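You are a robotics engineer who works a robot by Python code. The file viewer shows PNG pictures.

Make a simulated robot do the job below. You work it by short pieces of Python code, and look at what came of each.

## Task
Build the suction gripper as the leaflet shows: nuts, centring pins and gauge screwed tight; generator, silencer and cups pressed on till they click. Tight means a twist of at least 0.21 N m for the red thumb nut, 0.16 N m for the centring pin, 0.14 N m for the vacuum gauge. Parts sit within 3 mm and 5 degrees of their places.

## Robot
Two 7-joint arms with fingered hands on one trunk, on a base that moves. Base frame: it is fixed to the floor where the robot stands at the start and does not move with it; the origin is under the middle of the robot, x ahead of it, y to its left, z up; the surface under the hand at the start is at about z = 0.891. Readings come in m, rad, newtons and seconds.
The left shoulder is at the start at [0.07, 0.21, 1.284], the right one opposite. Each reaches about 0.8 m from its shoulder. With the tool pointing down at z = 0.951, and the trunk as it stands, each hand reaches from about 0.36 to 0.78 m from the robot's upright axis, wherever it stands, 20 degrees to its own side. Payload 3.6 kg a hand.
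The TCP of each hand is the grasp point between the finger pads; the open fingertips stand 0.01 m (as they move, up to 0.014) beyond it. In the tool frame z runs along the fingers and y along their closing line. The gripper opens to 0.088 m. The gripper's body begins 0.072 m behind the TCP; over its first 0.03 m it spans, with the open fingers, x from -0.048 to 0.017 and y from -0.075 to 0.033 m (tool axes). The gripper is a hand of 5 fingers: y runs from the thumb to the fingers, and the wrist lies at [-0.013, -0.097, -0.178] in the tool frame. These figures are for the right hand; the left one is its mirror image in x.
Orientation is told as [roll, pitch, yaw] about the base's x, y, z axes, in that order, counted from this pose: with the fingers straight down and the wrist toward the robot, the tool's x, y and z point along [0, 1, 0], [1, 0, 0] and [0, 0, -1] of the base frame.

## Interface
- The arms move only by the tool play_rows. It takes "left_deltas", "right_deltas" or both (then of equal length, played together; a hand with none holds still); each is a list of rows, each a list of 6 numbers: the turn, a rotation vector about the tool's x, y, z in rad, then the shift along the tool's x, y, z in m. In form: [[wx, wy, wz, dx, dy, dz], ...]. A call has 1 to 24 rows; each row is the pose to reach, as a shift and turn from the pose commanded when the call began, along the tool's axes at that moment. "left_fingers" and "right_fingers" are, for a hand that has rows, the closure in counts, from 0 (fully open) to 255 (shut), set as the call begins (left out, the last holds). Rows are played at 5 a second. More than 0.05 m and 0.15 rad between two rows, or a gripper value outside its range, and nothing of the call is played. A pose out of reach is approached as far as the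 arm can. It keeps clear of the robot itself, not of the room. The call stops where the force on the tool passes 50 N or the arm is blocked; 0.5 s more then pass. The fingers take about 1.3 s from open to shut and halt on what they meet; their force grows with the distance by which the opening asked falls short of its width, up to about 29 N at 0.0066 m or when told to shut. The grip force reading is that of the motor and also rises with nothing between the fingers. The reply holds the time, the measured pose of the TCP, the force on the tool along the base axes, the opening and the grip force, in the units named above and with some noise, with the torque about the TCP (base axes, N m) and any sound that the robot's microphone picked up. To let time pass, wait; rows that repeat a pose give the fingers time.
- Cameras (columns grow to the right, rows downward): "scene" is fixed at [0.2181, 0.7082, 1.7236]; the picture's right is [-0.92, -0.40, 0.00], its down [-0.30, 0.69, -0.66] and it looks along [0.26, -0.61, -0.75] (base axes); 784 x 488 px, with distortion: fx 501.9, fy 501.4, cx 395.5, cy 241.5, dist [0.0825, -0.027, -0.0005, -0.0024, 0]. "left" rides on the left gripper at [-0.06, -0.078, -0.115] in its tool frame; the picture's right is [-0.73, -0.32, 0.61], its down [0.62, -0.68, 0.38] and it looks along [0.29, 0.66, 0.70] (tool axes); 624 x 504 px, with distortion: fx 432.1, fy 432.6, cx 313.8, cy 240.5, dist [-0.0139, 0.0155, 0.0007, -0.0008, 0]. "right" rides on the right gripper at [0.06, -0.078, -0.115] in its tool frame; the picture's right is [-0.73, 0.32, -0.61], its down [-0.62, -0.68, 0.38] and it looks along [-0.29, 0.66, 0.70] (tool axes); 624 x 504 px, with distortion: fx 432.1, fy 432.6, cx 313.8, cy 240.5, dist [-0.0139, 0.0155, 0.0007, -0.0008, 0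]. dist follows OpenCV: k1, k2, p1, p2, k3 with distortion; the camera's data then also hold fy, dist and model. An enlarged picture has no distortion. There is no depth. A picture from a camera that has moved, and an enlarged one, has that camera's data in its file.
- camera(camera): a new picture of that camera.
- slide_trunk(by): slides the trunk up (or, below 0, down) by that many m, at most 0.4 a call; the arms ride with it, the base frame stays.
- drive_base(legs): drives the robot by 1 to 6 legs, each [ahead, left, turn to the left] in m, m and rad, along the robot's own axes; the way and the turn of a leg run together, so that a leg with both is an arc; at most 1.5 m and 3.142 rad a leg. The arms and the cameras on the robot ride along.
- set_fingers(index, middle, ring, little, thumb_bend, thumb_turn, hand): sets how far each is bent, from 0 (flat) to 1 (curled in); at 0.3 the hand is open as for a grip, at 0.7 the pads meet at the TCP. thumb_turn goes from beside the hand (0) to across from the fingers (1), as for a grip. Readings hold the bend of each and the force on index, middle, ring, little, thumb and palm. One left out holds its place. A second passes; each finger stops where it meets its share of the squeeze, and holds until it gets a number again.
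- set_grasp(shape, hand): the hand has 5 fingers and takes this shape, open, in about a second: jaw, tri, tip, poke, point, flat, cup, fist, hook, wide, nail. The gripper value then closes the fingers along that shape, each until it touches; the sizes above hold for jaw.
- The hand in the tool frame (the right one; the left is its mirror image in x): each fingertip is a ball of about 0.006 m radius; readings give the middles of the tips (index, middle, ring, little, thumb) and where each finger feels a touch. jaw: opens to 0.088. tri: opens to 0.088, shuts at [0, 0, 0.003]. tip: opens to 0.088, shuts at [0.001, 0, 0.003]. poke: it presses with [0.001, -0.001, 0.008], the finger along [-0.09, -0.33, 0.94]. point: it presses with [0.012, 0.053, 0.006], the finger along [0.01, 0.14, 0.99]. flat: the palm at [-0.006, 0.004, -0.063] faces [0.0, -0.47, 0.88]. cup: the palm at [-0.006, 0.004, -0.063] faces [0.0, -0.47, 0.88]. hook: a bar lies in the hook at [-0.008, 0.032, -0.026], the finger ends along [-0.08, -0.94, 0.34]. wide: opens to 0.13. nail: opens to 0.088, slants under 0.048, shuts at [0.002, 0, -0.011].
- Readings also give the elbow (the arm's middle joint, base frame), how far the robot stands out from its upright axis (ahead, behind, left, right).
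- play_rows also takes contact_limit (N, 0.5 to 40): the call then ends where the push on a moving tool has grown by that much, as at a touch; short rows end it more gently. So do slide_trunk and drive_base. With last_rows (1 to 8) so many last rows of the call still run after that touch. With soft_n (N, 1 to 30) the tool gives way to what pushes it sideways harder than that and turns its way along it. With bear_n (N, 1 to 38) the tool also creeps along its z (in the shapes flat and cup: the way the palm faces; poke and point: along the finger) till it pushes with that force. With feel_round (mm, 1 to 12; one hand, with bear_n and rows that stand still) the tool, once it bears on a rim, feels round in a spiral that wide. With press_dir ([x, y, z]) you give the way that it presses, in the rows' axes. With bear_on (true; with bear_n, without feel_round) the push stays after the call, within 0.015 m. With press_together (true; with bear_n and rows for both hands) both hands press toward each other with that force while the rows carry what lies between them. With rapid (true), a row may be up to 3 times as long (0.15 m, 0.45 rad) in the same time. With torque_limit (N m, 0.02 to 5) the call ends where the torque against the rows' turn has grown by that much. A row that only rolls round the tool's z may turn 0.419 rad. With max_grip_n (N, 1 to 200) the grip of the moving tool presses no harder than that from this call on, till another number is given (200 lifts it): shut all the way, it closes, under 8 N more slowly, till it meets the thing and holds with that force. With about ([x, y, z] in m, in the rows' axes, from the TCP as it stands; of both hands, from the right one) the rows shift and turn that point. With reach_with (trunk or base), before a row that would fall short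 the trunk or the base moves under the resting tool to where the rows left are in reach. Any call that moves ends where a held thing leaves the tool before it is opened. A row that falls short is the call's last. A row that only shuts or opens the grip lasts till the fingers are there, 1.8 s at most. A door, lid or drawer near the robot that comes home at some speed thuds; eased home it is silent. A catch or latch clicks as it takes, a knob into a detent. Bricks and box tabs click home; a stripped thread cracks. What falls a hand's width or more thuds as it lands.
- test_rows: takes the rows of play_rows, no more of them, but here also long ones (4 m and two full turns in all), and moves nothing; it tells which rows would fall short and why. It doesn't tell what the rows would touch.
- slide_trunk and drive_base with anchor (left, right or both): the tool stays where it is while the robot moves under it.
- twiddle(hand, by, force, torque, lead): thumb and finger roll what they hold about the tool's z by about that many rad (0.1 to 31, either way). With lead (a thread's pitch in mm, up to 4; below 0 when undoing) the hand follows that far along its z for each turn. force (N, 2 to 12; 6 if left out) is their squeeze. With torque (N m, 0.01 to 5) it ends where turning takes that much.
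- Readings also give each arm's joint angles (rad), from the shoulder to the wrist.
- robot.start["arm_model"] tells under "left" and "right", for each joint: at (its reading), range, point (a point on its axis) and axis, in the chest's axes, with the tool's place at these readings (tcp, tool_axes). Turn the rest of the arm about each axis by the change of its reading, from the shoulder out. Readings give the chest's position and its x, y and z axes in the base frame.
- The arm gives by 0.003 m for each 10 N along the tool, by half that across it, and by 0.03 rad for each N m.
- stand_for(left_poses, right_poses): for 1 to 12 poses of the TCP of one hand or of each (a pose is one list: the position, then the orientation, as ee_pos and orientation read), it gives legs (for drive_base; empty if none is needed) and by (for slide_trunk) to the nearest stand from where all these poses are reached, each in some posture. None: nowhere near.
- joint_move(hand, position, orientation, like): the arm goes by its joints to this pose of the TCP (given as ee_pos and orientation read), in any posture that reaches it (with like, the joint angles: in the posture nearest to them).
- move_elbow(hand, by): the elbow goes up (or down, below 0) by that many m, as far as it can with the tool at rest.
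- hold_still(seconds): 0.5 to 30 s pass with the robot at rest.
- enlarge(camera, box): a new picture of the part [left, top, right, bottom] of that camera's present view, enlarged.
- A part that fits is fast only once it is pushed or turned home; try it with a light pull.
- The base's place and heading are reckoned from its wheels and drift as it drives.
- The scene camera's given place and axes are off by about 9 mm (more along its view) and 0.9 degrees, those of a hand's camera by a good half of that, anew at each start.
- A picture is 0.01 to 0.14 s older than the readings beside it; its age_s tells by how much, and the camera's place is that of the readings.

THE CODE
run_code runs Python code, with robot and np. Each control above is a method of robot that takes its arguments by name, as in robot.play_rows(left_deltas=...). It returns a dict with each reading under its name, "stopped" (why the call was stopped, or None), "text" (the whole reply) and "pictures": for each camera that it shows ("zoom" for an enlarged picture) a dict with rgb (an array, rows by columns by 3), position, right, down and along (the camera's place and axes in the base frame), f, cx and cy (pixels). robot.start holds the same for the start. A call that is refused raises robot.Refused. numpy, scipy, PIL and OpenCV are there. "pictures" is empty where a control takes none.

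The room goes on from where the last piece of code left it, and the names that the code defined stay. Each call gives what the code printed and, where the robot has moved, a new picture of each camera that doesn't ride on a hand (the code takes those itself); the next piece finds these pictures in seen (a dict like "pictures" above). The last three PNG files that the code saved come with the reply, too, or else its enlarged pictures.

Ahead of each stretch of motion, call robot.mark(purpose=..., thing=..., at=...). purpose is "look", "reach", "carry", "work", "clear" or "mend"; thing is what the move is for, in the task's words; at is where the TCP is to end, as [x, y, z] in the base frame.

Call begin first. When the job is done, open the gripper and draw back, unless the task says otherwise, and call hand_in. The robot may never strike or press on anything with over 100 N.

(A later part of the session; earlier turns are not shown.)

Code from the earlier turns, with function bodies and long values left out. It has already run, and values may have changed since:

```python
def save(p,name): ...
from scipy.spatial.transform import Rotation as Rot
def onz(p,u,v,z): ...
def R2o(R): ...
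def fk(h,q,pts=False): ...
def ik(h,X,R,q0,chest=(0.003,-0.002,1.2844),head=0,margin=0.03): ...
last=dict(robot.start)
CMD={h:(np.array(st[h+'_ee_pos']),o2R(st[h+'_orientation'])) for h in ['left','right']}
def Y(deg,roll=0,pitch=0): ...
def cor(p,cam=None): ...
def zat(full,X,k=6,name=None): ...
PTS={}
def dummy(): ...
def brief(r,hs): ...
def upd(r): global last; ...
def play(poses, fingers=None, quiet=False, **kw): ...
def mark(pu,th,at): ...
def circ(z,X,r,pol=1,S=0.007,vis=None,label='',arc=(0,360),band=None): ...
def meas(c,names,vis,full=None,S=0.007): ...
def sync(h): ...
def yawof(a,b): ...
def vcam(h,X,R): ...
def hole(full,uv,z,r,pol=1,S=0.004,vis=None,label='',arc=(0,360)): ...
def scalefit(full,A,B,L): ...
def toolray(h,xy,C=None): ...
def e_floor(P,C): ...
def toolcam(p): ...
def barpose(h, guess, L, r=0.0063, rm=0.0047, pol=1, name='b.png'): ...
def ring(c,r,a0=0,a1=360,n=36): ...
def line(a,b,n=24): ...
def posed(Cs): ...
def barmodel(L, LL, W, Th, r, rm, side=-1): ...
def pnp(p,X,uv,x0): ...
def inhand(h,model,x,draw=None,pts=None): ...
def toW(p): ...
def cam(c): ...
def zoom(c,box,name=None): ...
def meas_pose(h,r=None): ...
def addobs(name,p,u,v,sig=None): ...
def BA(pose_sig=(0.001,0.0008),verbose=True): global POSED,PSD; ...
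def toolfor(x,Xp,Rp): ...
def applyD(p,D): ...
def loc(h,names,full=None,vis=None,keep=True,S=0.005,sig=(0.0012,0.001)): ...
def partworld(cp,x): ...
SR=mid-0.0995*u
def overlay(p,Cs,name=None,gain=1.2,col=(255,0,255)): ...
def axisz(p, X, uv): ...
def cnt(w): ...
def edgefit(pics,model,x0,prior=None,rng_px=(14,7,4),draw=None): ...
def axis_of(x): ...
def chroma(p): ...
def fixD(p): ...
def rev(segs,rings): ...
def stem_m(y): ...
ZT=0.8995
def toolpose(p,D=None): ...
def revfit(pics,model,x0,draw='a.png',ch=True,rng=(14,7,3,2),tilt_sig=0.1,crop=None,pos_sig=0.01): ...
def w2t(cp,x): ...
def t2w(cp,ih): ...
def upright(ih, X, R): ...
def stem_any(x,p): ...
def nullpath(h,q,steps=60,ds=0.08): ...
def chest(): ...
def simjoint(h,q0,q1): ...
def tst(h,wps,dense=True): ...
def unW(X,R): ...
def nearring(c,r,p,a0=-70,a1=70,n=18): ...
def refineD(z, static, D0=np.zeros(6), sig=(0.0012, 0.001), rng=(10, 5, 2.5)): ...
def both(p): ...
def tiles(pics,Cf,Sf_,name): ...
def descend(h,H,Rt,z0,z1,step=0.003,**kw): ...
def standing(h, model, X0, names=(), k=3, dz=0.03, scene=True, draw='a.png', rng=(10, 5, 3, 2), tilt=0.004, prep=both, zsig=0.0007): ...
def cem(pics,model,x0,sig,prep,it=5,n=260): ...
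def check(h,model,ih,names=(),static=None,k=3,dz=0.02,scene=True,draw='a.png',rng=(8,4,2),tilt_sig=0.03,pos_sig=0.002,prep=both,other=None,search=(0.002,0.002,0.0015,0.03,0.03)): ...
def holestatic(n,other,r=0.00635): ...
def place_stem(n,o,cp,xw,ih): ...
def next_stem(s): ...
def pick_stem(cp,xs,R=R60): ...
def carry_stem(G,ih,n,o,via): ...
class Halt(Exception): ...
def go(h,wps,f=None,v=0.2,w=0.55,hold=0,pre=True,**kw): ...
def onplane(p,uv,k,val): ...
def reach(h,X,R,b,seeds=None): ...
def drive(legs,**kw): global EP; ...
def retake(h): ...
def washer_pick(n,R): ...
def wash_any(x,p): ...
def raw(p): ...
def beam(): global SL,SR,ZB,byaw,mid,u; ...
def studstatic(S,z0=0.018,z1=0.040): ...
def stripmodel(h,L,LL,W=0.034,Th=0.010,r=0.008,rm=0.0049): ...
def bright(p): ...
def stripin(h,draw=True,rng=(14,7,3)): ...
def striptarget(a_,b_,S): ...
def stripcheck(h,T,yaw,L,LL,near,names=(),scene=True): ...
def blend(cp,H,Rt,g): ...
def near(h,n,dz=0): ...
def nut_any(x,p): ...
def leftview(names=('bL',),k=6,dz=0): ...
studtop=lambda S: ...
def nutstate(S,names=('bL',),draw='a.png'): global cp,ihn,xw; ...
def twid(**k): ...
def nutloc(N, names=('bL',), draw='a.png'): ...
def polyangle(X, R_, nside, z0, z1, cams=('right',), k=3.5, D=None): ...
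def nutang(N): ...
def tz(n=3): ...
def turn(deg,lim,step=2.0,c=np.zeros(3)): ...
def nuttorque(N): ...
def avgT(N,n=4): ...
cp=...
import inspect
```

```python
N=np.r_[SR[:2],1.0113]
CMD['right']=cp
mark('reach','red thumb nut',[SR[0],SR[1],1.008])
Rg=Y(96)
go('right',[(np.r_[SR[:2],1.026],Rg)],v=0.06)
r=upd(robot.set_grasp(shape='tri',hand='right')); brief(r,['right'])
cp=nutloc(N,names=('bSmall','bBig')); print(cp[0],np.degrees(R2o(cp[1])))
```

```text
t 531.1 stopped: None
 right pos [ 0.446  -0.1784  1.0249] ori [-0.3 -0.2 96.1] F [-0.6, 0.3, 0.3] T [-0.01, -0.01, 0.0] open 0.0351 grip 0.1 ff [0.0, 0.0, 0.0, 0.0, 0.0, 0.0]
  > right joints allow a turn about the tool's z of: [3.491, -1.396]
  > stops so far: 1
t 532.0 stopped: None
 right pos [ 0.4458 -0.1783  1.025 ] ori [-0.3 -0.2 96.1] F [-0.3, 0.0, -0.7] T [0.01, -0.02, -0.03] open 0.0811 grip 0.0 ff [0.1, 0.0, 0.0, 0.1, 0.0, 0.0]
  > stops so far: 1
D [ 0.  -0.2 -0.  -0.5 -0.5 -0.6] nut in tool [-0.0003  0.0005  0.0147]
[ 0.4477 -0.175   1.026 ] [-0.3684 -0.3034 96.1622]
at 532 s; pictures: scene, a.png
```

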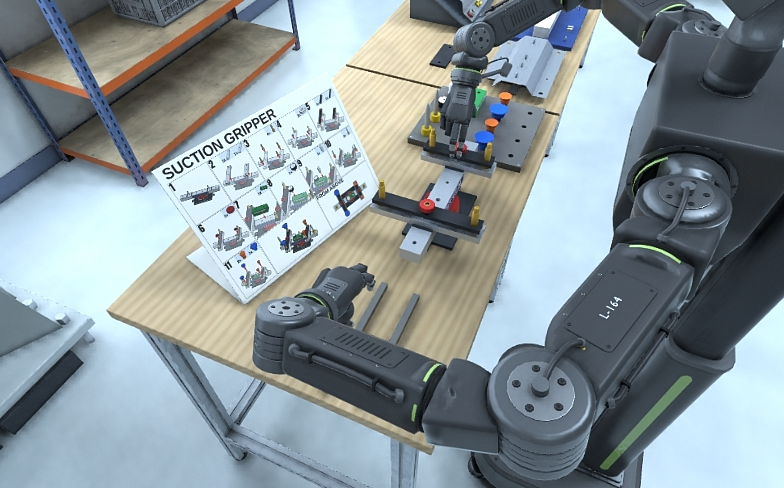

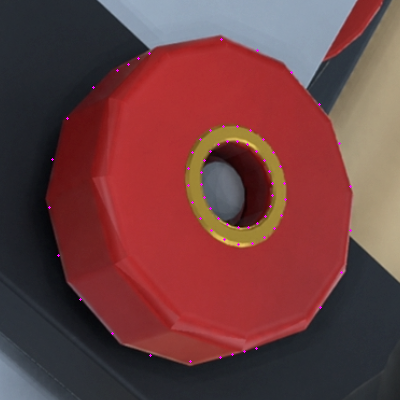

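```python
CMD['right']=cp
G=np.r_[cp[0][:2]+0.6*(SR[:2]-cp[0][:2]),N[2]-0.003]; Rg=cp[1]
go('right',[(G,Rg)],f=cnt(0.042),v=0.04,hold=1)
r=play({'right':[CMD['right']]*4},fingers={'right':255},max_grip_n=18)
print(r['right_touch'] if 'right_touch' in r else '')
cp=nutloc(N)
mark('work','red thumb nut',G)
r=turn(12,0.26); print('T',nuttorque(N))
```

```text
t 533.7 stopped: None
 right pos [ 0.4465 -0.1787  1.0073] ori [-0.3 -0.2 96.1] F [-0.1, -0.2, 0.5] T [0.02, 0.02, 0.03] open 0.0391 grip 0.0 ff [0.0, 0.0, 0.1, 0.0, 0.0, 0.1]
  > right joints allow a turn about the tool's z of: [0.524, -1.745]
  > stops so far: 1
t 535.6 stopped: None
 right pos [ 0.4465 -0.1788  1.0072] ori [-0.3 -0.2 96. ] F [-0.2, 0.6, -0.9] T [0.03, -0.04, -0.07] open 0.0231 grip 17.8 ff [8.3, 8.5, 0.1, 0.0, 16.3, 0.1]
  > right joints allow a turn about the tool's z of: [0.524, -1.745]
  > stops so far: 1
  > right_mean force: [-0.18, 0.1, -0.06]
  > right_touch: [[0.0062, 0.0142, 0.0033], [-0.0057, 0.0155, 0.003], -, -, [0.0, -0.0163, 0.0018]]
[[0.0062, 0.0142, 0.0033], [-0.0057, 0.0155, 0.003], None, None, [0.0, -0.0163, 0.0018]]
D [-0.2  0.4 -0.1  1.2  0.7 -0.6] nut in tool [-0.0005 -0.     -0.0034]
t 537.3 stopped: None
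 right pos [ 0.4454 -0.1774  1.0072] ori [ 0.1 -0.2 84.1] F [-2.5, -0.6, 0.9] T [0.01, 0.0, 0.17] open 0.0222 grip 18.4 ff [8.3, 9.1, 0.1, 0.0, 16.3, 0.0]
  > right joints allow a turn about the tool's z of: [0.349, -1.92]
  > stops so far: 1
  > right_touch: [[0.0065, 0.0146, 0.0036], [-0.007, 0.0144, 0.0027], -, -, [-0.0029, -0.0145, 0.0025]]
T 0.17572441466575572
at 537 s; pictures: scene, a.png
```

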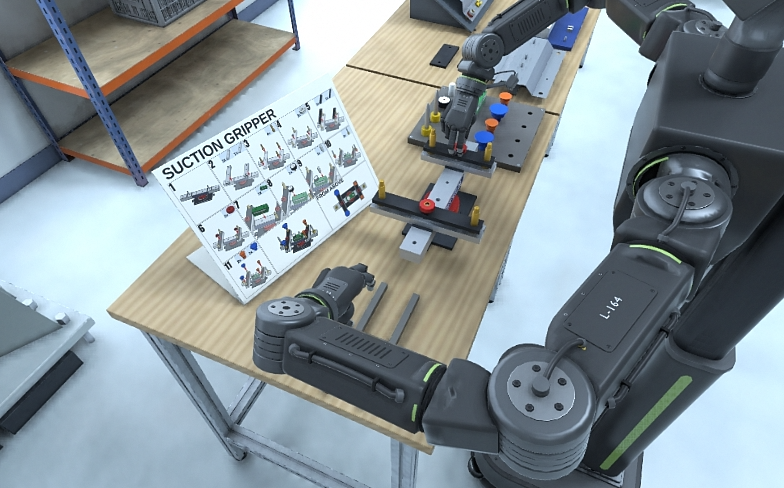

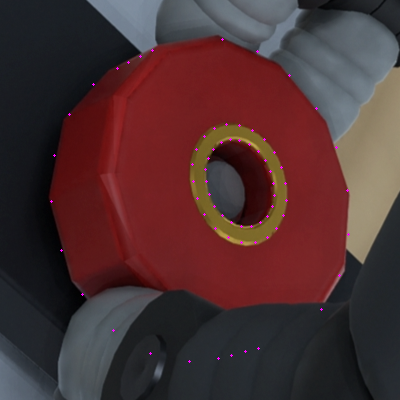

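```python
for i in range(4):
    r=turn(4,0.2,step=1.4,c=np.array([0,-0.016,0])); T=nuttorque(N); print('T',T)
    if T>0.26 or r['stopped']: break
avgT(N); cp=nutloc(N)
```

```text
t 538.4 stopped: None
 right pos [ 0.446  -0.1788  1.0071] ori [ 0.1 -0.3 80.3] F [-2.9, -0.3, -1.0] T [0.01, -0.02, 0.14] open 0.0221 grip 17.9 ff [10.0, 7.9, 0.0, 0.1, 16.5, 0.0]
  > right joints allow a turn about the tool's z of: [0.349, -1.92]
  > stops so far: 1
  > right_touch: [[0.0066, 0.0142, 0.0029], [-0.0072, 0.0155, 0.0027], -, -, [-0.0009, -0.0139, 0.0015]]
T 0.1435510068033911
t 539.5 stopped: None
 right pos [ 0.448  -0.179   1.0081] ori [-0.1 -0.4 76.4] F [-3.7, 0.3, -0.2] T [-0.01, 0.03, 0.16] open 0.0221 grip 17.9 ff [11.6, 7.4, 0.1, 0.0, 15.8, 0.0]
  > right joints allow a turn about the tool's z of: [0.175, -1.92]
  > stops so far: 1
  > right_touch: [[0.0058, 0.0147, 0.0031], [-0.0043, 0.015, 0.0026], -, -, [-0.0004, -0.0142, 0.002]]
T 0.16105800667469403
t 540.5 stopped: None
 right pos [ 0.4485 -0.1789  1.0081] ori [ 0.4 -0.2 72.4] F [-6.4, -1.0, 0.0] T [0.0, 0.03, 0.2] open 0.0221 grip 17.6 ff [12.3, 6.3, 0.0, 0.1, 16.6, 0.0]
  > right joints allow a turn about the tool's z of: [0.175, -2.094]
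  > stops so far: 1
  > right_touch: [[0.0059, 0.015, 0.0025], [-0.0057, 0.0148, 0.0031], -, -, [0.0004, -0.0168, 0.0018]]
T 0.2049069099992859
t 541.5 stopped: None
 right pos [ 0.4476 -0.1791  1.0069] ori [-0.1 -0.3 68.5] F [-7.5, 1.5, -0.4] T [-0.02, 0.06, 0.25] open 0.0217 grip 18.0 ff [13.9, 5.9, 0.0, 0.0, 16.4, 0.0]
  > right joints allow a turn about the tool's z of: [0.0, -2.094]
  > stops so far: 1
  > right_touch: [[0.0057, 0.0156, 0.0031], [-0.0044, 0.0145, 0.0018], -, -, [0.0008, -0.016, 0.0026]]
T 0.2590847043493157
torque [0.288, 0.249, 0.248, 0.258] mean 0.261 F [-8.46, 0.93, 0.13]
D [-0.1  0.1  0.1  0.8  0.9 -1. ] nut in tool [ 0.0014 -0.0002 -0.0028]
at 544 s; pictures: scene, a.png
```

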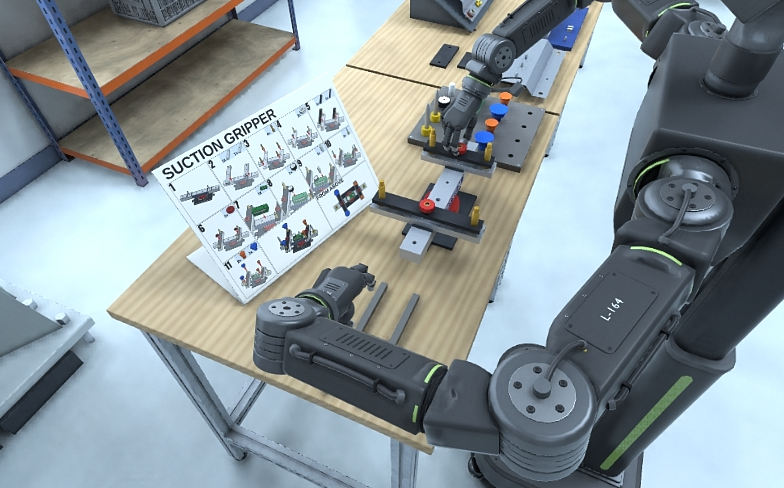

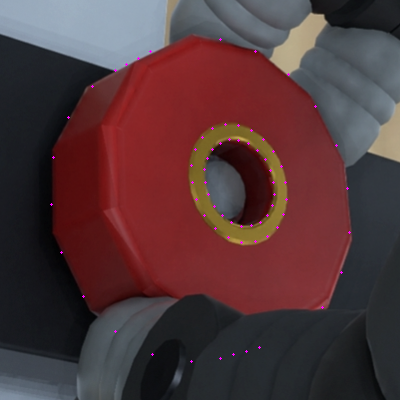

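```python
r=turn(4.5,0.2,step=1.5,c=np.array([0,0.004,0])); avgT(N); cp=nutloc(N)
```

```text
t 544.8 stopped: None
 right pos [ 0.4472 -0.179   1.0068] ori [-0.1 -0.1 63.9] F [-7.4, -0.6, -0.1] T [0.02, 0.02, 0.21] open 0.0221 grip 18.1 ff [12.4, 5.7, 0.0, 0.0, 17.2, 0.0]
  > right joints allow a turn about the tool's z of: [0.0, -2.094]
  > stops so far: 1
  > right_touch: [[0.0061, 0.0147, 0.0031], [-0.0059, 0.0139, 0.0017], -, -, [-0.0006, -0.0162, 0.0021]]
torque [0.188, 0.148, 0.199, 0.211] mean 0.186 F [-6.17, -1.27, 0.0]
D [ 0.1  0.1  0.1  0.6 -0.3 -1.7] nut in tool [ 0.0014 -0.0005 -0.003 ]
at 547 s; pictures: scene, a.png
```

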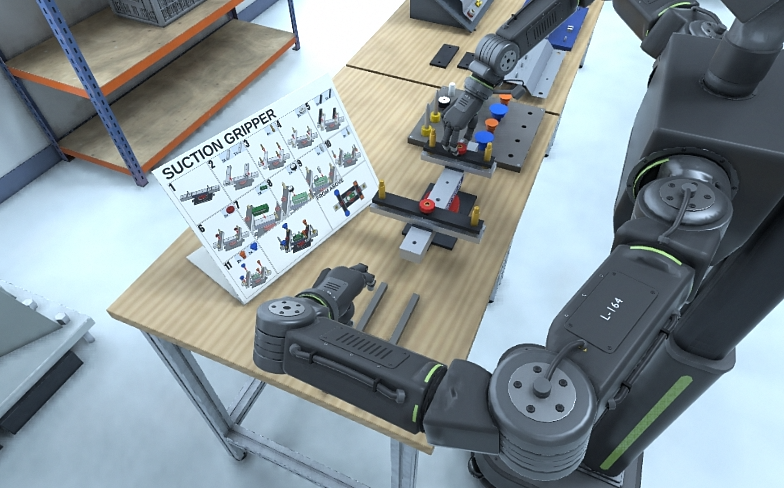

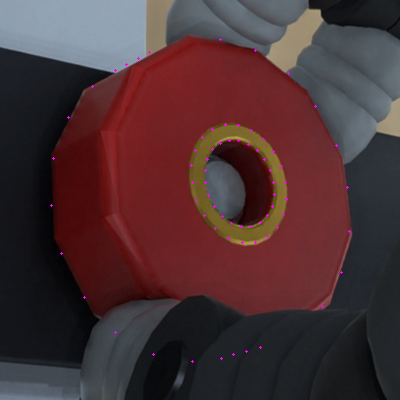

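```python
print(last['text'][-900:])
dummy()
```

```text
ce: [-6.8, -0.4, -0.1]
right_mean force: [-6.17, -1.27, 0.0]
right_wrist_torque: [-0.01, 0.04, 0.21]
right_opening: 0.0222
right_grasp_force: 18.1
right_shape: tri
right_bend: [0.6, 0.61, 1.0, 1.0, 0.58, 1.0]
right_finger forces: [13.6, 5.5, 0.1, 0.0, 17.6, 0.1]
right_fingertips: [[0.0075, 0.0168, 0.0025], [-0.0069, 0.0169, 0.0026], [-0.0198, -0.0037, -0.055], [-0.0311, -0.0032, -0.059], [0.0005, -0.0184, 0.0018]]
right_touch: [[0.0065, 0.0153, 0.0027], [-0.0052, 0.0147, 0.0019], -, -, [-0.0007, -0.016, 0.0023]]
right_joint angles: [1.85, 1.028, -2.173, 2.087, 1.613, -0.541, -0.15]
right_elbow: [0.2511, -0.4868, 1.2958]
trunk travel left (down, up): [-0.801, 0.139]
robot x, y, heading: [0.0026, -0.0287, -0.001]
stands out: [0.5, 0.267, 0.575, 0.535]
chest position: [0.0066, -0.0259, 1.2627]
chest axes: [[1.0, -0.001, -0.0012], [0.001, 1.0, -0.0004], [0.0012, 0.0004, 1.0]]
stops so far: 1
at 547 s; pictures: d.png
```

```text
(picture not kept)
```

```python
a0=nutang(N); print('ang',a0)
for i in range(2):
    r=turn(5,0.2,step=1.7,c=np.array([0,-0.004,0])); T=avgT(N,3); print('ang',nutang(N))
    if T>0.28 or r['stopped']: break
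cp=nutloc(N)
```

```text
ang 18.8
t 548.0 stopped: None
 right pos [ 0.4475 -0.1791  1.0068] ori [ 0.   0.1 59. ] F [-7.4, -1.2, 0.0] T [0.02, 0.0, 0.28] open 0.0222 grip 17.9 ff [14.2, 5.2, 0.1, 0.0, 18.4, 0.0]
  > right joints allow a turn about the tool's z of: [0.0, 0.0]
  > stops so far: 1
  > right_touch: [[0.0058, 0.0152, 0.0029], [-0.0059, 0.0141, 0.002], -, -, [0.0, -0.0162, 0.0025]]
torque [0.23, 0.27, 0.28] mean 0.260 F [-6.87, -0.9, 0.1]
ang 14.9
t 550.5 stopped: None
 right pos [ 0.4497 -0.1807  1.0086] ori [ 0.  -0.4 53.9] F [-3.6, -1.1, -0.2] T [0.01, -0.05, 0.13] open 0.0214 grip 17.8 ff [11.1, 3.7, 0.0, 0.0, 18.3, 0.0]
  > right joints allow a turn about the tool's z of: [2.793, 0.0]
  > stops so far: 1
  > right_touch: [[0.0068, 0.0155, 0.0029], [-0.0047, 0.0124, 0.0033], -, -, [0.0024, -0.0161, 0.0011]]
torque [0.164, 0.158, 0.123] mean 0.148 F [-2.91, -1.4, 0.04]
ang 13.3
D [-0.1 -0.1  0.1 -1.   0.4 -1.3] nut in tool [ 0.0036 -0.0002 -0.0021]
at 552 s; pictures: scene, a.png
```

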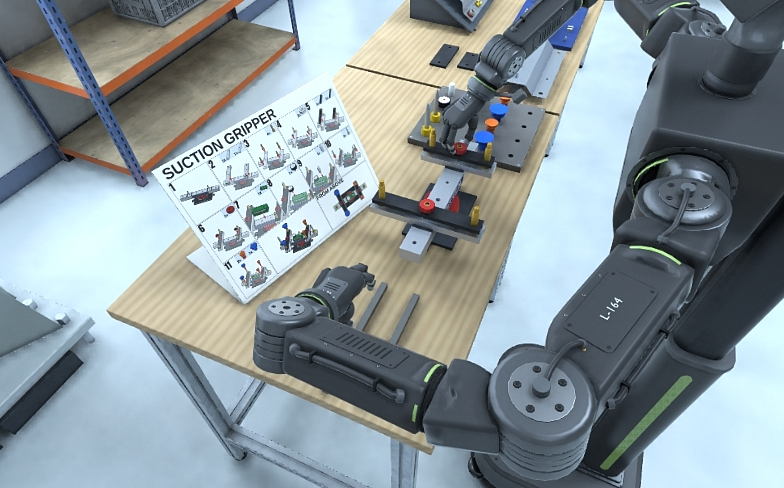

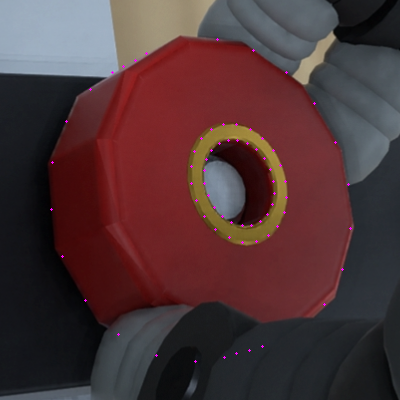

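```python
print(PTS.keys())
full=cam('scene')
z=zat(full,np.array([0.502,-0.497,0.92]),6,'a.png')
z=zoom('scene',[235,170,335,262],'b.png')
z=zoom('scene',[225,205,385,300],'c.png')
```

```text
dict_keys(['bBig', 'bSmall', 'studL', 'studR', 'w1', 'w2', 'ksN', 'ksM', 'ksF', 'riv1', 'riv2', 'nut1', 'nut2', 'gauge', 'pin1', 'pin2', 'sil', 'genL', 'genR', 'blue1', 'blue2', 'or1', 'or2', 'leafA', 'leafB', 'st1', 'st2', 'st3', 'st4', 'bL', 'bR', 'riv3', 'lF', 'lM', 'lN', 'sF', 'sM', 'sN', 'hLN', 'hLF', 'hSN', 'hSF', 'klF', 'klM', 'klN'])
at 552 s; pictures: a.png, b.png, c.png
```

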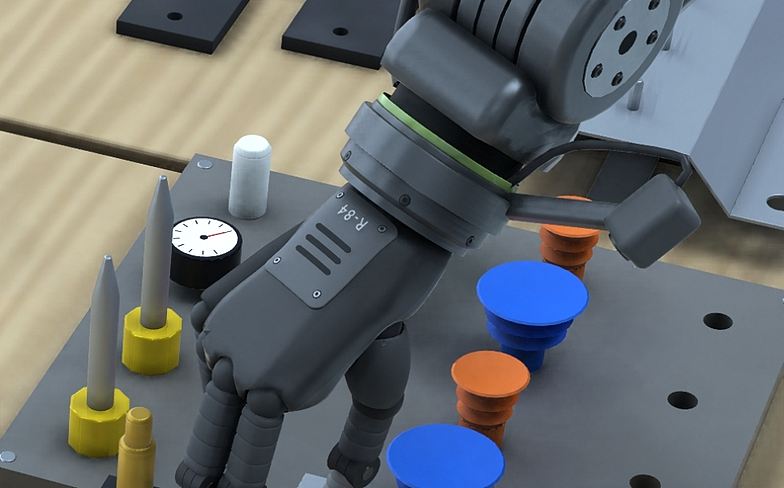

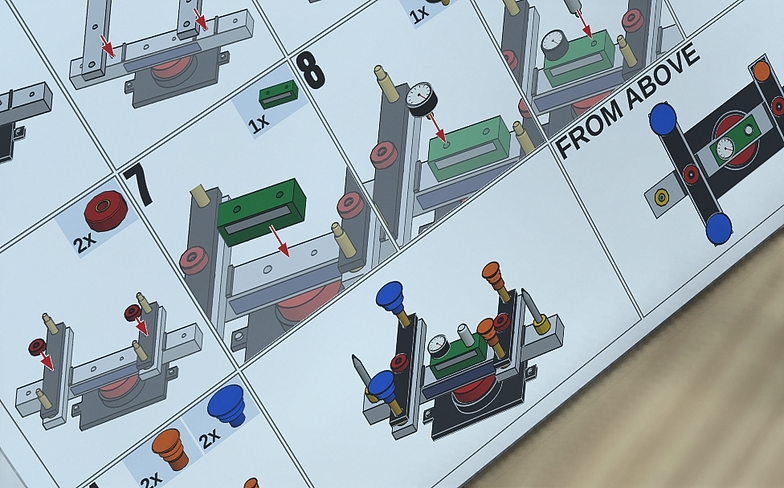

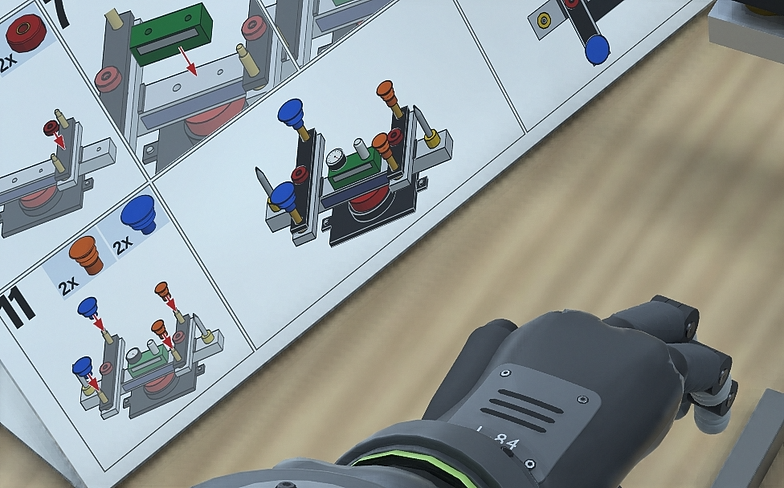

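```python
print(last['right_joint angles'], CMD['right'][0])
GT=np.array([0.5023,-0.4975,0.9289]); GB=np.r_[(PTS['bBig'][:2]+PTS['bSmall'][:2])/2,0.991]; print(GB,PTS['bBig'],PTS['bSmall'])
c0=CMD['right']
w=[(c0[0]+[0,0,0.04],c0[1]),(np.array([0.46,-0.25,1.07]),Y(45)),(np.array([0.495,-0.45,1.03]),Y(8)),(GT+[0,0,0.03],Y(0)),(GT+[0,0,-0.012],Y(0))]
print(tst('right',w))
w2=w+[(GT+[0,0,0.06],Y(0)),(np.array([0.47,-0.3,1.085]),Y(0)),(GB+[0,0,0.08],Y(0)),(GB+[0,0,-0.012],Y(0))]
print(tst('right',w2))
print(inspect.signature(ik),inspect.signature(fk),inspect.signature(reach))
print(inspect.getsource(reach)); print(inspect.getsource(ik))
print([ (j['range']) for j in robot.start['arm_model']['right']['joints']] if 'joints' in robot.start['arm_model']['right'] else robot.start['arm_model']['right'])
dummy()
```

```text
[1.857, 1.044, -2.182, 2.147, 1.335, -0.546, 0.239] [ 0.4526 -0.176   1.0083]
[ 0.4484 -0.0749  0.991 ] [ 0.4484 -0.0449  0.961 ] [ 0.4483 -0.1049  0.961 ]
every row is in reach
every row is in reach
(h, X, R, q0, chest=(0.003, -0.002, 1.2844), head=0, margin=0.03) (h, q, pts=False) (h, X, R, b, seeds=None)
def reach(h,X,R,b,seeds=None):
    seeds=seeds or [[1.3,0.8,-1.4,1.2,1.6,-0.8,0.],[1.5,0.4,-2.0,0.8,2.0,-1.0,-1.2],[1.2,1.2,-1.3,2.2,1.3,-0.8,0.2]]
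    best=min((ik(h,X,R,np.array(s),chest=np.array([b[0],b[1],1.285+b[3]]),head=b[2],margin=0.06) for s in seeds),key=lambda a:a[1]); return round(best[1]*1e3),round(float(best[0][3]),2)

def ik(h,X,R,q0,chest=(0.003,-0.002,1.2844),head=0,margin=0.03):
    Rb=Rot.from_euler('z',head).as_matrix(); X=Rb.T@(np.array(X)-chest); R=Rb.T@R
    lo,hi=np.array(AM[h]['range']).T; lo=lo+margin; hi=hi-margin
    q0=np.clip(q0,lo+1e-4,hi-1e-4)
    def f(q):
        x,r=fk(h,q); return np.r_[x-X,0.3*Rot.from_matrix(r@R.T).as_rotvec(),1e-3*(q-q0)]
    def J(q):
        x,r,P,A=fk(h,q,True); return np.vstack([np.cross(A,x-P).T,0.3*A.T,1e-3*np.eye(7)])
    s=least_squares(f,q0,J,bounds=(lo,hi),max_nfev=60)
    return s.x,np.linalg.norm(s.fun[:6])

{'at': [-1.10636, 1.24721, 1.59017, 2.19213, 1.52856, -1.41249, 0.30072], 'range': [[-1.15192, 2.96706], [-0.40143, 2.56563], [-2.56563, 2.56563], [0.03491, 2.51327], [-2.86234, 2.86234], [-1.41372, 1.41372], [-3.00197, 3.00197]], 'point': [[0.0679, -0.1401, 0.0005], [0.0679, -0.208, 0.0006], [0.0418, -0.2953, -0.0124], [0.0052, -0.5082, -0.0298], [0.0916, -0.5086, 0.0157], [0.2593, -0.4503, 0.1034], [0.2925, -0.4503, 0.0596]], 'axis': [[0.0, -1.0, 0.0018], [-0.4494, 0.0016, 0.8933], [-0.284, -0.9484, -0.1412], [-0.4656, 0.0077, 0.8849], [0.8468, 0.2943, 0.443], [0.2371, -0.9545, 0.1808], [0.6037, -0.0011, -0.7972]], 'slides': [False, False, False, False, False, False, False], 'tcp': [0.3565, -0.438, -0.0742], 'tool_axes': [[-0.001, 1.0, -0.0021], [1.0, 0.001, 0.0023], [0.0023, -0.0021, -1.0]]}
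at 552 s; pictures: scene, d.png
```

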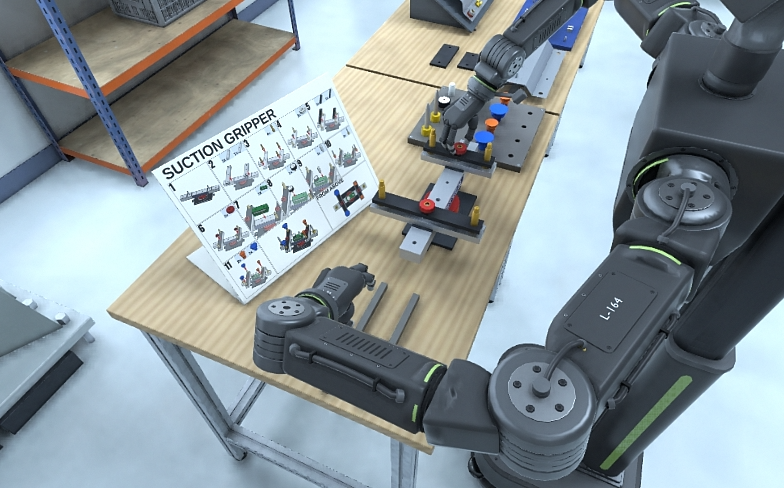

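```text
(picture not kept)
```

```python
ch=np.array(last['chest position']); q=np.array(last['right_joint angles'])
for X,R in [(np.array([0.46,-0.25,1.07]),Y(45)),(np.array([0.495,-0.45,1.03]),Y(8)),(GT,Y(0)),(np.array([0.47,-0.3,1.085]),Y(0)),(np.array([0.46,-0.18,1.085]),Y(0)),(GB+[0,0,0.08],Y(0)),(GB+[0,0,-0.012],Y(0))]:
    q,e=ik('right',X,R,q,chest=ch); print(X,q.round(2),round(e*1e3,1))
dummy()
```

```text
[ 0.46 -0.25  1.07] [ 2.    1.27 -2.12  2.13  1.57 -0.75  0.07] 0.0
[ 0.495 -0.45   1.03 ] [ 1.97  1.51 -2.16  1.83  1.38 -0.74  0.27] 0.0
[ 0.5023 -0.4975  0.9289] [ 1.72  1.38 -2.26  1.6   1.28 -0.41  0.45] 0.0
[ 0.47  -0.3    1.085] [ 2.02  1.31 -2.06  2.25  1.06 -1.09  1.09] 0.0
[ 0.46  -0.18   1.085] [ 1.94  0.92 -1.98  2.32  0.99 -1.25  1.53] 0.0
[ 0.4484 -0.0749  1.071 ] [ 1.85  0.54 -1.9   2.24  0.99 -1.38  1.81] 0.0
[ 0.4484 -0.0749  0.979 ] [ 1.66  0.49 -2.04  2.17  0.72 -1.33  1.91] 0.0
at 552 s; pictures: d.png
```

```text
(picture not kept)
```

```python
c0=CMD['right']
mark('clear','red thumb nut',c0[0]+[0,0,0.045])
play({'right':[c0]*2},fingers={'right':cnt(0.052)},quiet=True)
mark('reach','generator',GT+[0,0,0.025])
w=[(c0[0]+[0,0,0.03],c0[1]),(c0[0]+[0.002,-0.02,0.055],Y(50)),(np.array([0.47,-0.28,1.06]),Y(36)),(np.array([0.497,-0.46,1.01]),Y(6)),(GT+[0,0,0.025],Y(0))]
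r=go('right',w,hold=2)
vis=[]; full=cam('right'); cp,D=loc('right',['genL','genR'],full,vis,keep=False); save(full,'a.png')
z=zat(full,GT,2.0,'b.png'); z=zat(cam('scene'),GT,6,'c.png')
```

```text
t 557.3 stopped: None
 right pos [ 0.4992 -0.5012  0.9516] ori [ 0.1  0.2 -0.1] F [0.4, -0.1, 0.6] T [-0.01, 0.01, 0.0] open 0.0510 grip 0.0 ff [0.0, 0.0, 0.0, 0.0, 0.0, 0.0]
  > right joints allow a turn about the tool's z of: [2.094, 0.0]
  > stops so far: 1
  > right_mean force: [0.18, -0.3, 0.03]
r genL d [-2.3 -0.6] r 4.53 res 0.05  | r genR d [-2.3 -0.6] r 4.45 res 0.06  | 
loc right 2 D [ 0.6  0.1 -0.   0.3 -1.9  1. ] res 1.9 tool [ 0.5013 -0.4969  0.9525] [0.   0.22 0.05]
at 557 s; pictures: scene, a.png, b.png, c.png
```

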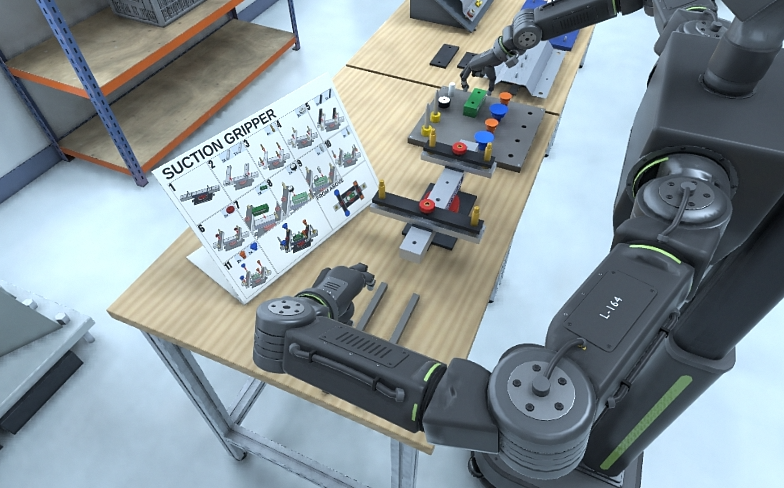

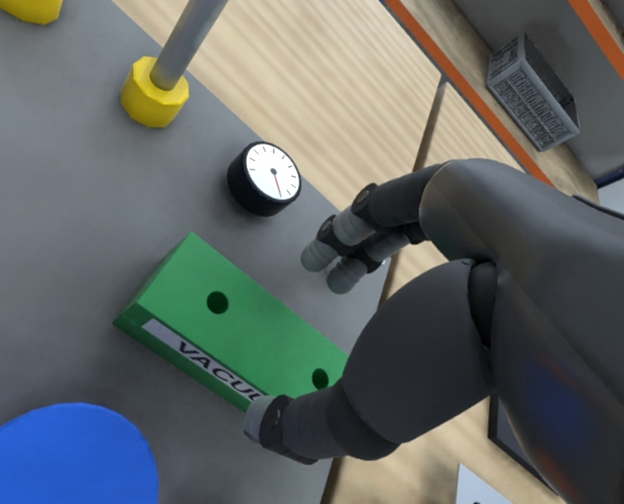

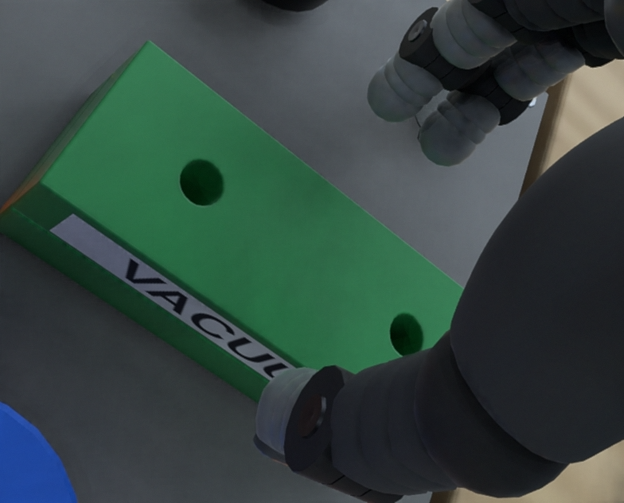

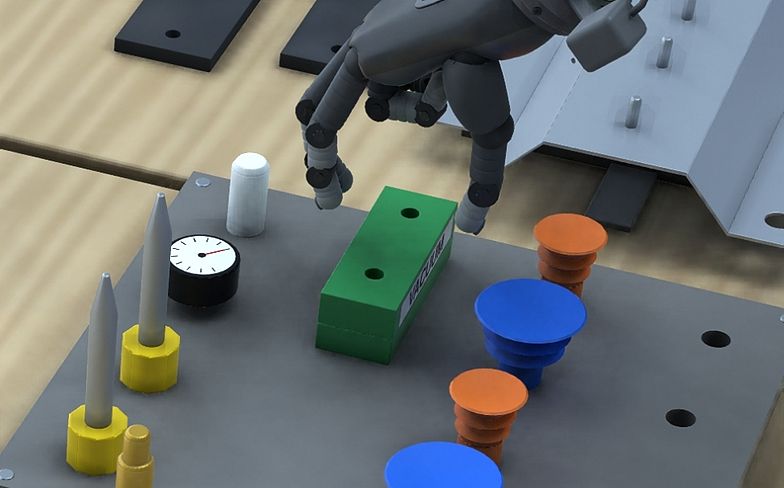

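```python
zs=cor(z)
for uv in [(386,186),(457,203),(397,310),(320,292),(373,274),(410,213)]: print(onz(zs,*uv,0.9289))
for uv in [(317,347),(388,364)]: print(onz(zs,*uv,ZT))
zr=applyD(cor(zat(full,GT,2.0)),D)
for uv in [(149,41),(42,183),(201,182),(406,334)]: print(onz(zr,*uv,0.9289))
dummy()
```

```text
[ 0.5192 -0.5415  0.9289]
[ 0.4844 -0.5409  0.9289]
[ 0.4842 -0.447   0.9289]
[ 0.5204 -0.4467  0.9289]
[ 0.5027 -0.4698  0.9289]
[ 0.5021 -0.5242  0.9289]
[ 0.5189 -0.4473  0.8995]
[ 0.485  -0.4476  0.8995]
[ 0.52   -0.4469  0.9289]
[ 0.4846 -0.447   0.9289]
[ 0.5023 -0.4702  0.9289]
[ 0.5022 -0.5242  0.9289]
at 557 s; pictures: d.png
```

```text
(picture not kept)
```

```python
GC=np.array([0.5022,-0.4941,0.9289])
CMD['right']=cp
G=np.r_[cp[0][:2]+0.75*(GC[:2]-cp[0][:2]),0.9175]
mark('reach','generator',G)
r=go('right',[(G+[0,0,0.015],Y(0)),(G,Y(0))],v=0.06,hold=1)
cp,D=loc('right',['genL'],keep=False)
r=play({'right':[CMD['right']]*4},fingers={'right':255},max_grip_n=18)
full=cam('right'); cp,D=loc('right',['genL'],full,keep=False); save(full,'a.png')
```

```text
t 558.8 stopped: None
 right pos [ 0.5003 -0.4995  0.9161] ori [ 0.1  0.2 -0.1] F [0.2, 0.3, -0.2] T [0.0, 0.01, -0.04] open 0.0510 grip 0.1 ff [0.0, 0.0, 0.0, 0.0, 0.0, 0.0]
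  > right joints allow a turn about the tool's z of: [0.0, 0.0]
  > stops so far: 1
r genL d [-3.4 -0.6] r 4.54 res 0.03  | 
loc right 1 D [ 0.5  0.2  0.   0.8 -2.7  0.3] res 2.7 tool [ 0.5016 -0.4949  0.9181] [0.02 0.24 0.02]
t 560.7 stopped: None
 right pos [ 0.5003 -0.4994  0.9162] ori [ 0.1  0.2 -0.1] F [0.1, 0.6, -1.0] T [0.05, -0.03, -0.03] open 0.0286 grip 17.7 ff [8.8, 8.8, 0.0, 0.0, 17.7, 0.0]
  > right joints allow a turn about the tool's z of: [0.0, 0.0]
  > stops so far: 1
  > right_mean force: [-0.08, 0.04, -0.21]
  > right_touch: [[0.0085, 0.0181, 0.0034], [-0.0061, 0.017, 0.0027], -, -, [-0.0005, -0.0179, 0.0024]]
r genL d [-4.2 -0.2] r 4.54 res 0.04  | 
loc right 1 D [ 0.6  0.3  0.   1.4 -3.   0.4] res 3.0 tool [ 0.502  -0.4951  0.9187] [-0.    0.19 -0.  ]
at 561 s; pictures: scene, a.png
```

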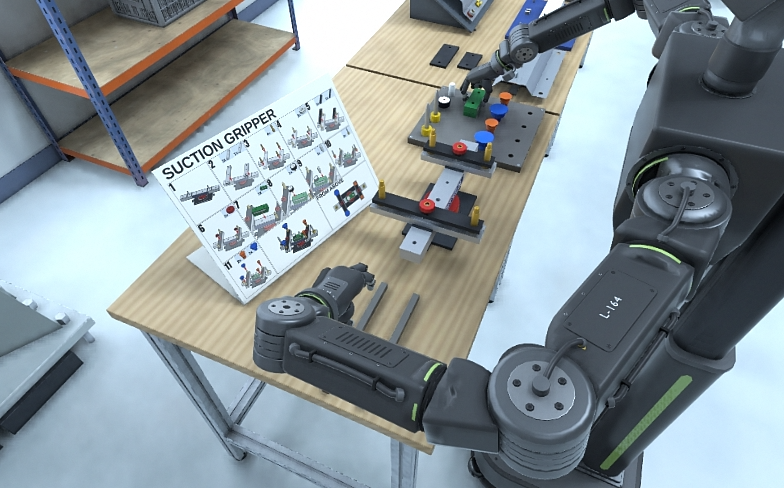

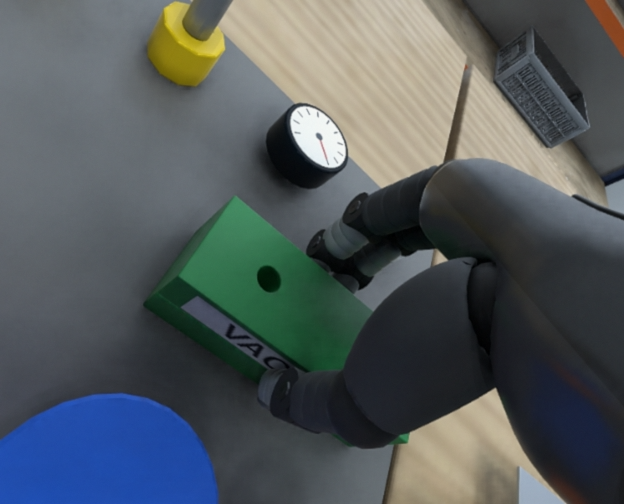

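```python
GW,GLn,GH=0.018,0.047,0.030
def GEN(x,p):
    # origin: middle of the top face
    R=Rot.from_rotvec(x[3:6]).as_matrix(); c=R.T@(p['position']-x[:3]); L=[]
    if p['cam']=='right':
        L=[line([-GW,GLn,0],[GW,GLn,0]),line([GW,GLn,0],[GW,0.016,0]),line([-GW,GLn,0],[-GW,0.01,0]),ring([0,0.024,0],0.0045),line([-GW,GLn,-GH],[-GW,0.012,-GH]),line([-GW,GLn,0],[-GW,GLn,-GH],10)]
    else:
        L=[line([-GW,GLn,0],[GW,GLn,0]),line([GW,GLn,0],[GW,0.016,0]),line([-GW,GLn,0],[-GW,0.016,0]),ring([0,0.024,0],0.0045),line([-GW,GLn,-GH],[GW,GLn,-GH]),line([-GW,GLn,0],[-GW,GLn,-GH],10),line([GW,GLn,0],[GW,GLn,-GH],10)]
        if c[0]<-GW-0.01: L.append(line([-GW,GLn,-GH],[-GW,0.012,-GH]))
    return [C@R.T+x[:3] for C in L]
z=applyD(cor(zat(full,GC+[0,0.02,-0.01],2.2)),D)
x0=np.r_[GC,0,0,0]
xg=edgefit([z],GEN,x0,prior=lambda x:np.r_[(x[:3]-x0[:3])/0.002,x[3:]/0.01],rng_px=(10,5,3),draw='b.png'); print(xg[:3],np.degrees(xg[3:]))
def in_hand(cp,x): return cp[1].T@(x[:3]-cp[0]),cp[1].T@Rot.from_rotvec(x[3:6]).as_matrix()
def in_world(cp,ih): return np.r_[cp[0]+cp[1]@ih[0],Rot.from_matrix(cp[1]@ih[1]).as_rotvec()]
def tool_for(ih,X,Rp): Rt=Rp@ih[1].T; return np.array(X)-Rt@ih[0],Rt
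ihg=in_hand(cp,xg); print(ihg)
CMD['right']=cp; c0=cp
mark('carry','generator',GB+[0,0,0.012])
r=play({'right':[(c0[0]+[0,0,z_],c0[1]) for z_ in (0.002,0.006,0.012,0.02,0.03,0.04)]})
z=zat(cam('scene'),GC+[0,0,0.01],6,'c.png')
```

```text
[ 0.5019 -0.4932  0.9295] [ 0.0067 -0.07    0.3   ]
(array([ 0.0019, -0.0001, -0.0108]), array([[ 0.0053,  1.    , -0.0002],
       [ 1.    , -0.0053, -0.0046],
       [-0.0046, -0.0001, -1.    ]]))
t 562.4 stopped: None
 right pos [ 0.4993 -0.498   0.9582] ori [ 0.1  0.2 -0.1] F [-0.5, -0.1, -2.5] T [-0.01, 0.04, -0.01] open 0.0288 grip 17.9 ff [8.9, 8.5, 0.0, 0.0, 17.4, 0.0]
  > right joints allow a turn about the tool's z of: [2.094, 0.0]
  > stops so far: 1
  > right_touch: [[0.0084, 0.0178, 0.0032], [-0.0073, 0.018, 0.0031], -, -, [-0.0004, -0.0179, 0.002]]
at 562 s; pictures: scene, b.png, c.png
```

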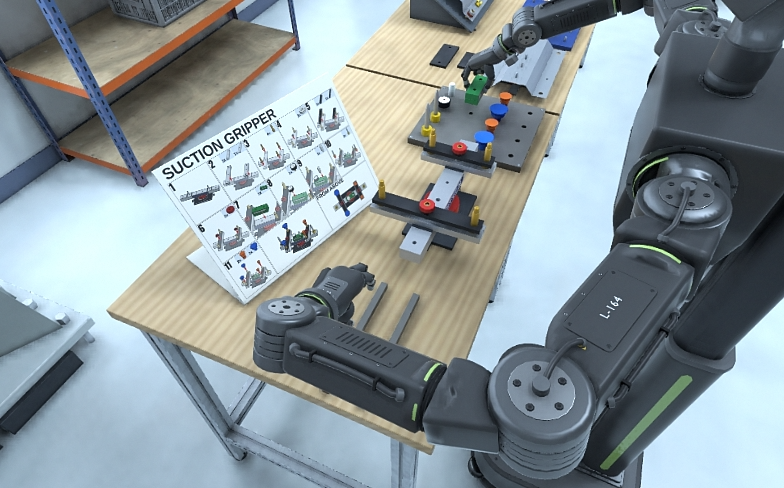

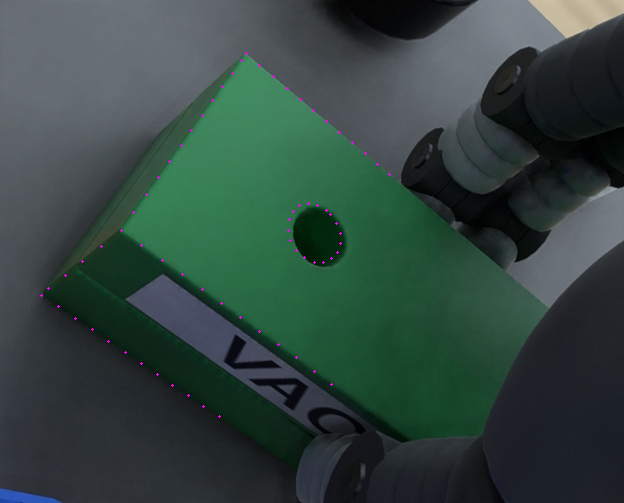

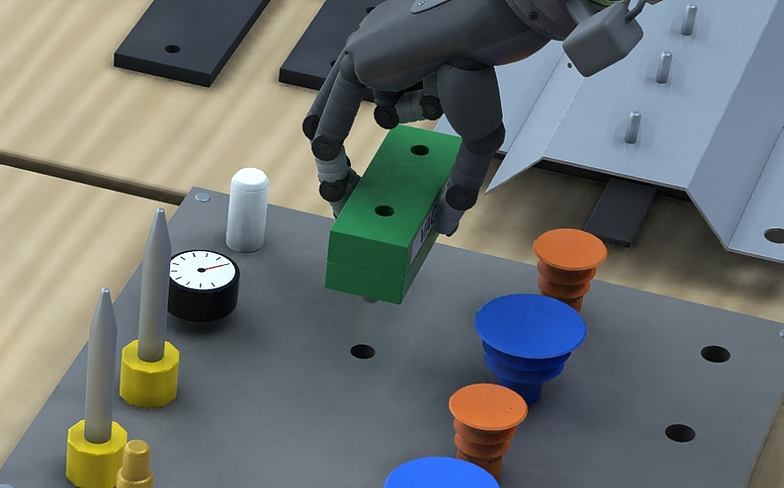

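```python
zs=cor(z)
vis=[]
X,r_,uv,res=circ(zs,onz(zs,363,351,ZT),0.005,1,0.003,vis); print('tray hole',X,r_,res)
for uv in [(326,287),(400,303)]: print('bottom corner',[onz(zs,*uv,z_) for z_ in (0.9395,0.9415)])
print(axisz(zs,np.r_[X[0],X[1]-0.004,0.93],(370,302)))
full=cam('right'); save(full,'a.png')
zz=zoom('scene',[462,88,490,105.43],'b.png')
```

```text
tray hole [ 0.5032 -0.4651  0.8995] 0.004781478710757301 0.0003178164344011022
bottom corner [array([ 0.5186, -0.4472,  0.9395]), array([ 0.5178, -0.4443,  0.9415])]
bottom corner [array([ 0.4843, -0.4484,  0.9395]), array([ 0.4836, -0.4454,  0.9415])]
(0.9223, 0.0003)
at 562 s; pictures: a.png, b.png
```

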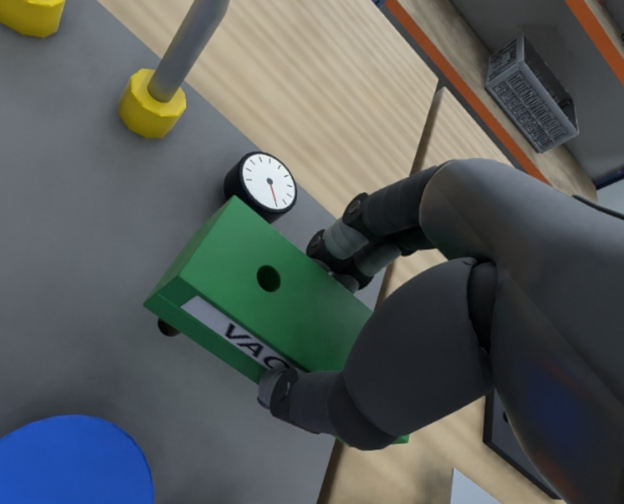

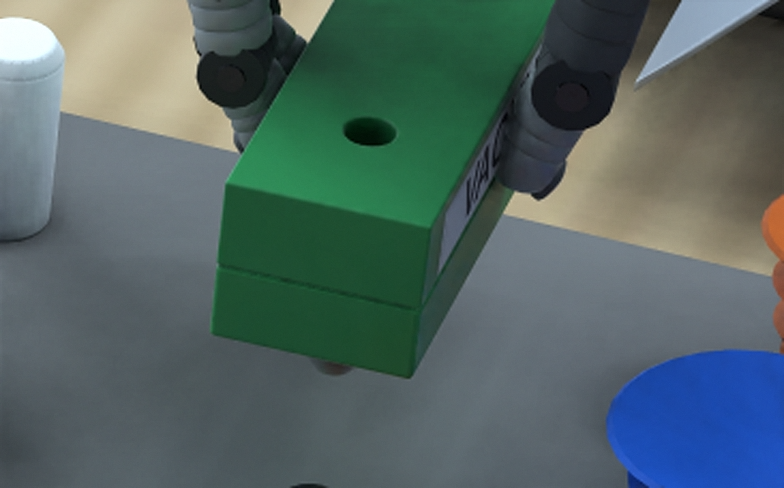

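```python
def GEN(x,p):
    R=Rot.from_rotvec(x[3:6]).as_matrix(); c=R.T@(p['position']-x[:3])
    if p['cam']=='right':
        L=[line([-GW,GLn,0],[GW,GLn,0]),line([GW,GLn,0],[GW,0.016,0]),line([-GW,GLn,0],[-GW,0.01,0]),ring([0,0.023,0],0.0045),line([-GW,GLn,-GH],[-GW,0.012,-GH]),line([-GW,GLn,0],[-GW,GLn,-GH],10)]
    else:
        L=[line([-GW,GLn,0],[GW,GLn,0]),line([GW,GLn,0],[GW,0.016,0]),line([-GW,GLn,0],[-GW,0.016,0]),ring([0,0.023,0],0.0045),line([-GW,GLn,-GH],[GW,GLn,-GH]),line([-GW,GLn,0],[-GW,GLn,-GH],10),line([GW,GLn,0],[GW,GLn,-GH],10)]
        if c[0]<-GW-0.01: L.append(line([-GW,GLn,-GH],[-GW,0.012,-GH]))
    return [C@R.T+x[:3] for C in L]
Rb=Rot.from_euler('z',-0.12,degrees=True).as_matrix()
Hg,Rg=tool_for(ihg,GB,Rb); print(Hg,np.degrees(R2o(Rg)))
w=[(np.array([0.495,-0.47,1.01]),Rg),(np.array([0.458,-0.31,1.072]),Rg),(np.array([0.4484,-0.16,1.075]),Rg),(Hg+[0,-0.006,0.065],Rg),(Hg+[0,0,0.026],Rg)]
r=go('right',w,hold=2)
full=cam('right'); save(full,'a.png')
z=zat(cam('scene'),GB+[0,0,0.0],6,'b.png'); z=zat(cam('left'),GB+[0,0,0.0],5,'c.png')
```

```text
[ 0.4484 -0.0768  0.9802] [-0.0094  0.2617 -0.4238]
t 566.4 stopped: None
 right pos [ 0.4479 -0.0792  1.0056] ori [-0.1  0.3 -0.6] F [0.6, -0.2, -1.2] T [-0.02, 0.03, 0.03] open 0.0285 grip 17.6 ff [8.7, 8.8, 0.0, 0.0, 17.7, 0.0]
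  > right joints allow a turn about the tool's z of: [1.92, -1.047]
  > stops so far: 1
  > right_mean force: [0.04, -0.22, -1.78]
  > right_touch: [[0.0069, 0.0171, 0.0029], [-0.0079, 0.0176, 0.0035], -, -, [-0.0006, -0.0193, 0.0018]]
at 566 s; pictures: scene, a.png, b.png, c.png
```

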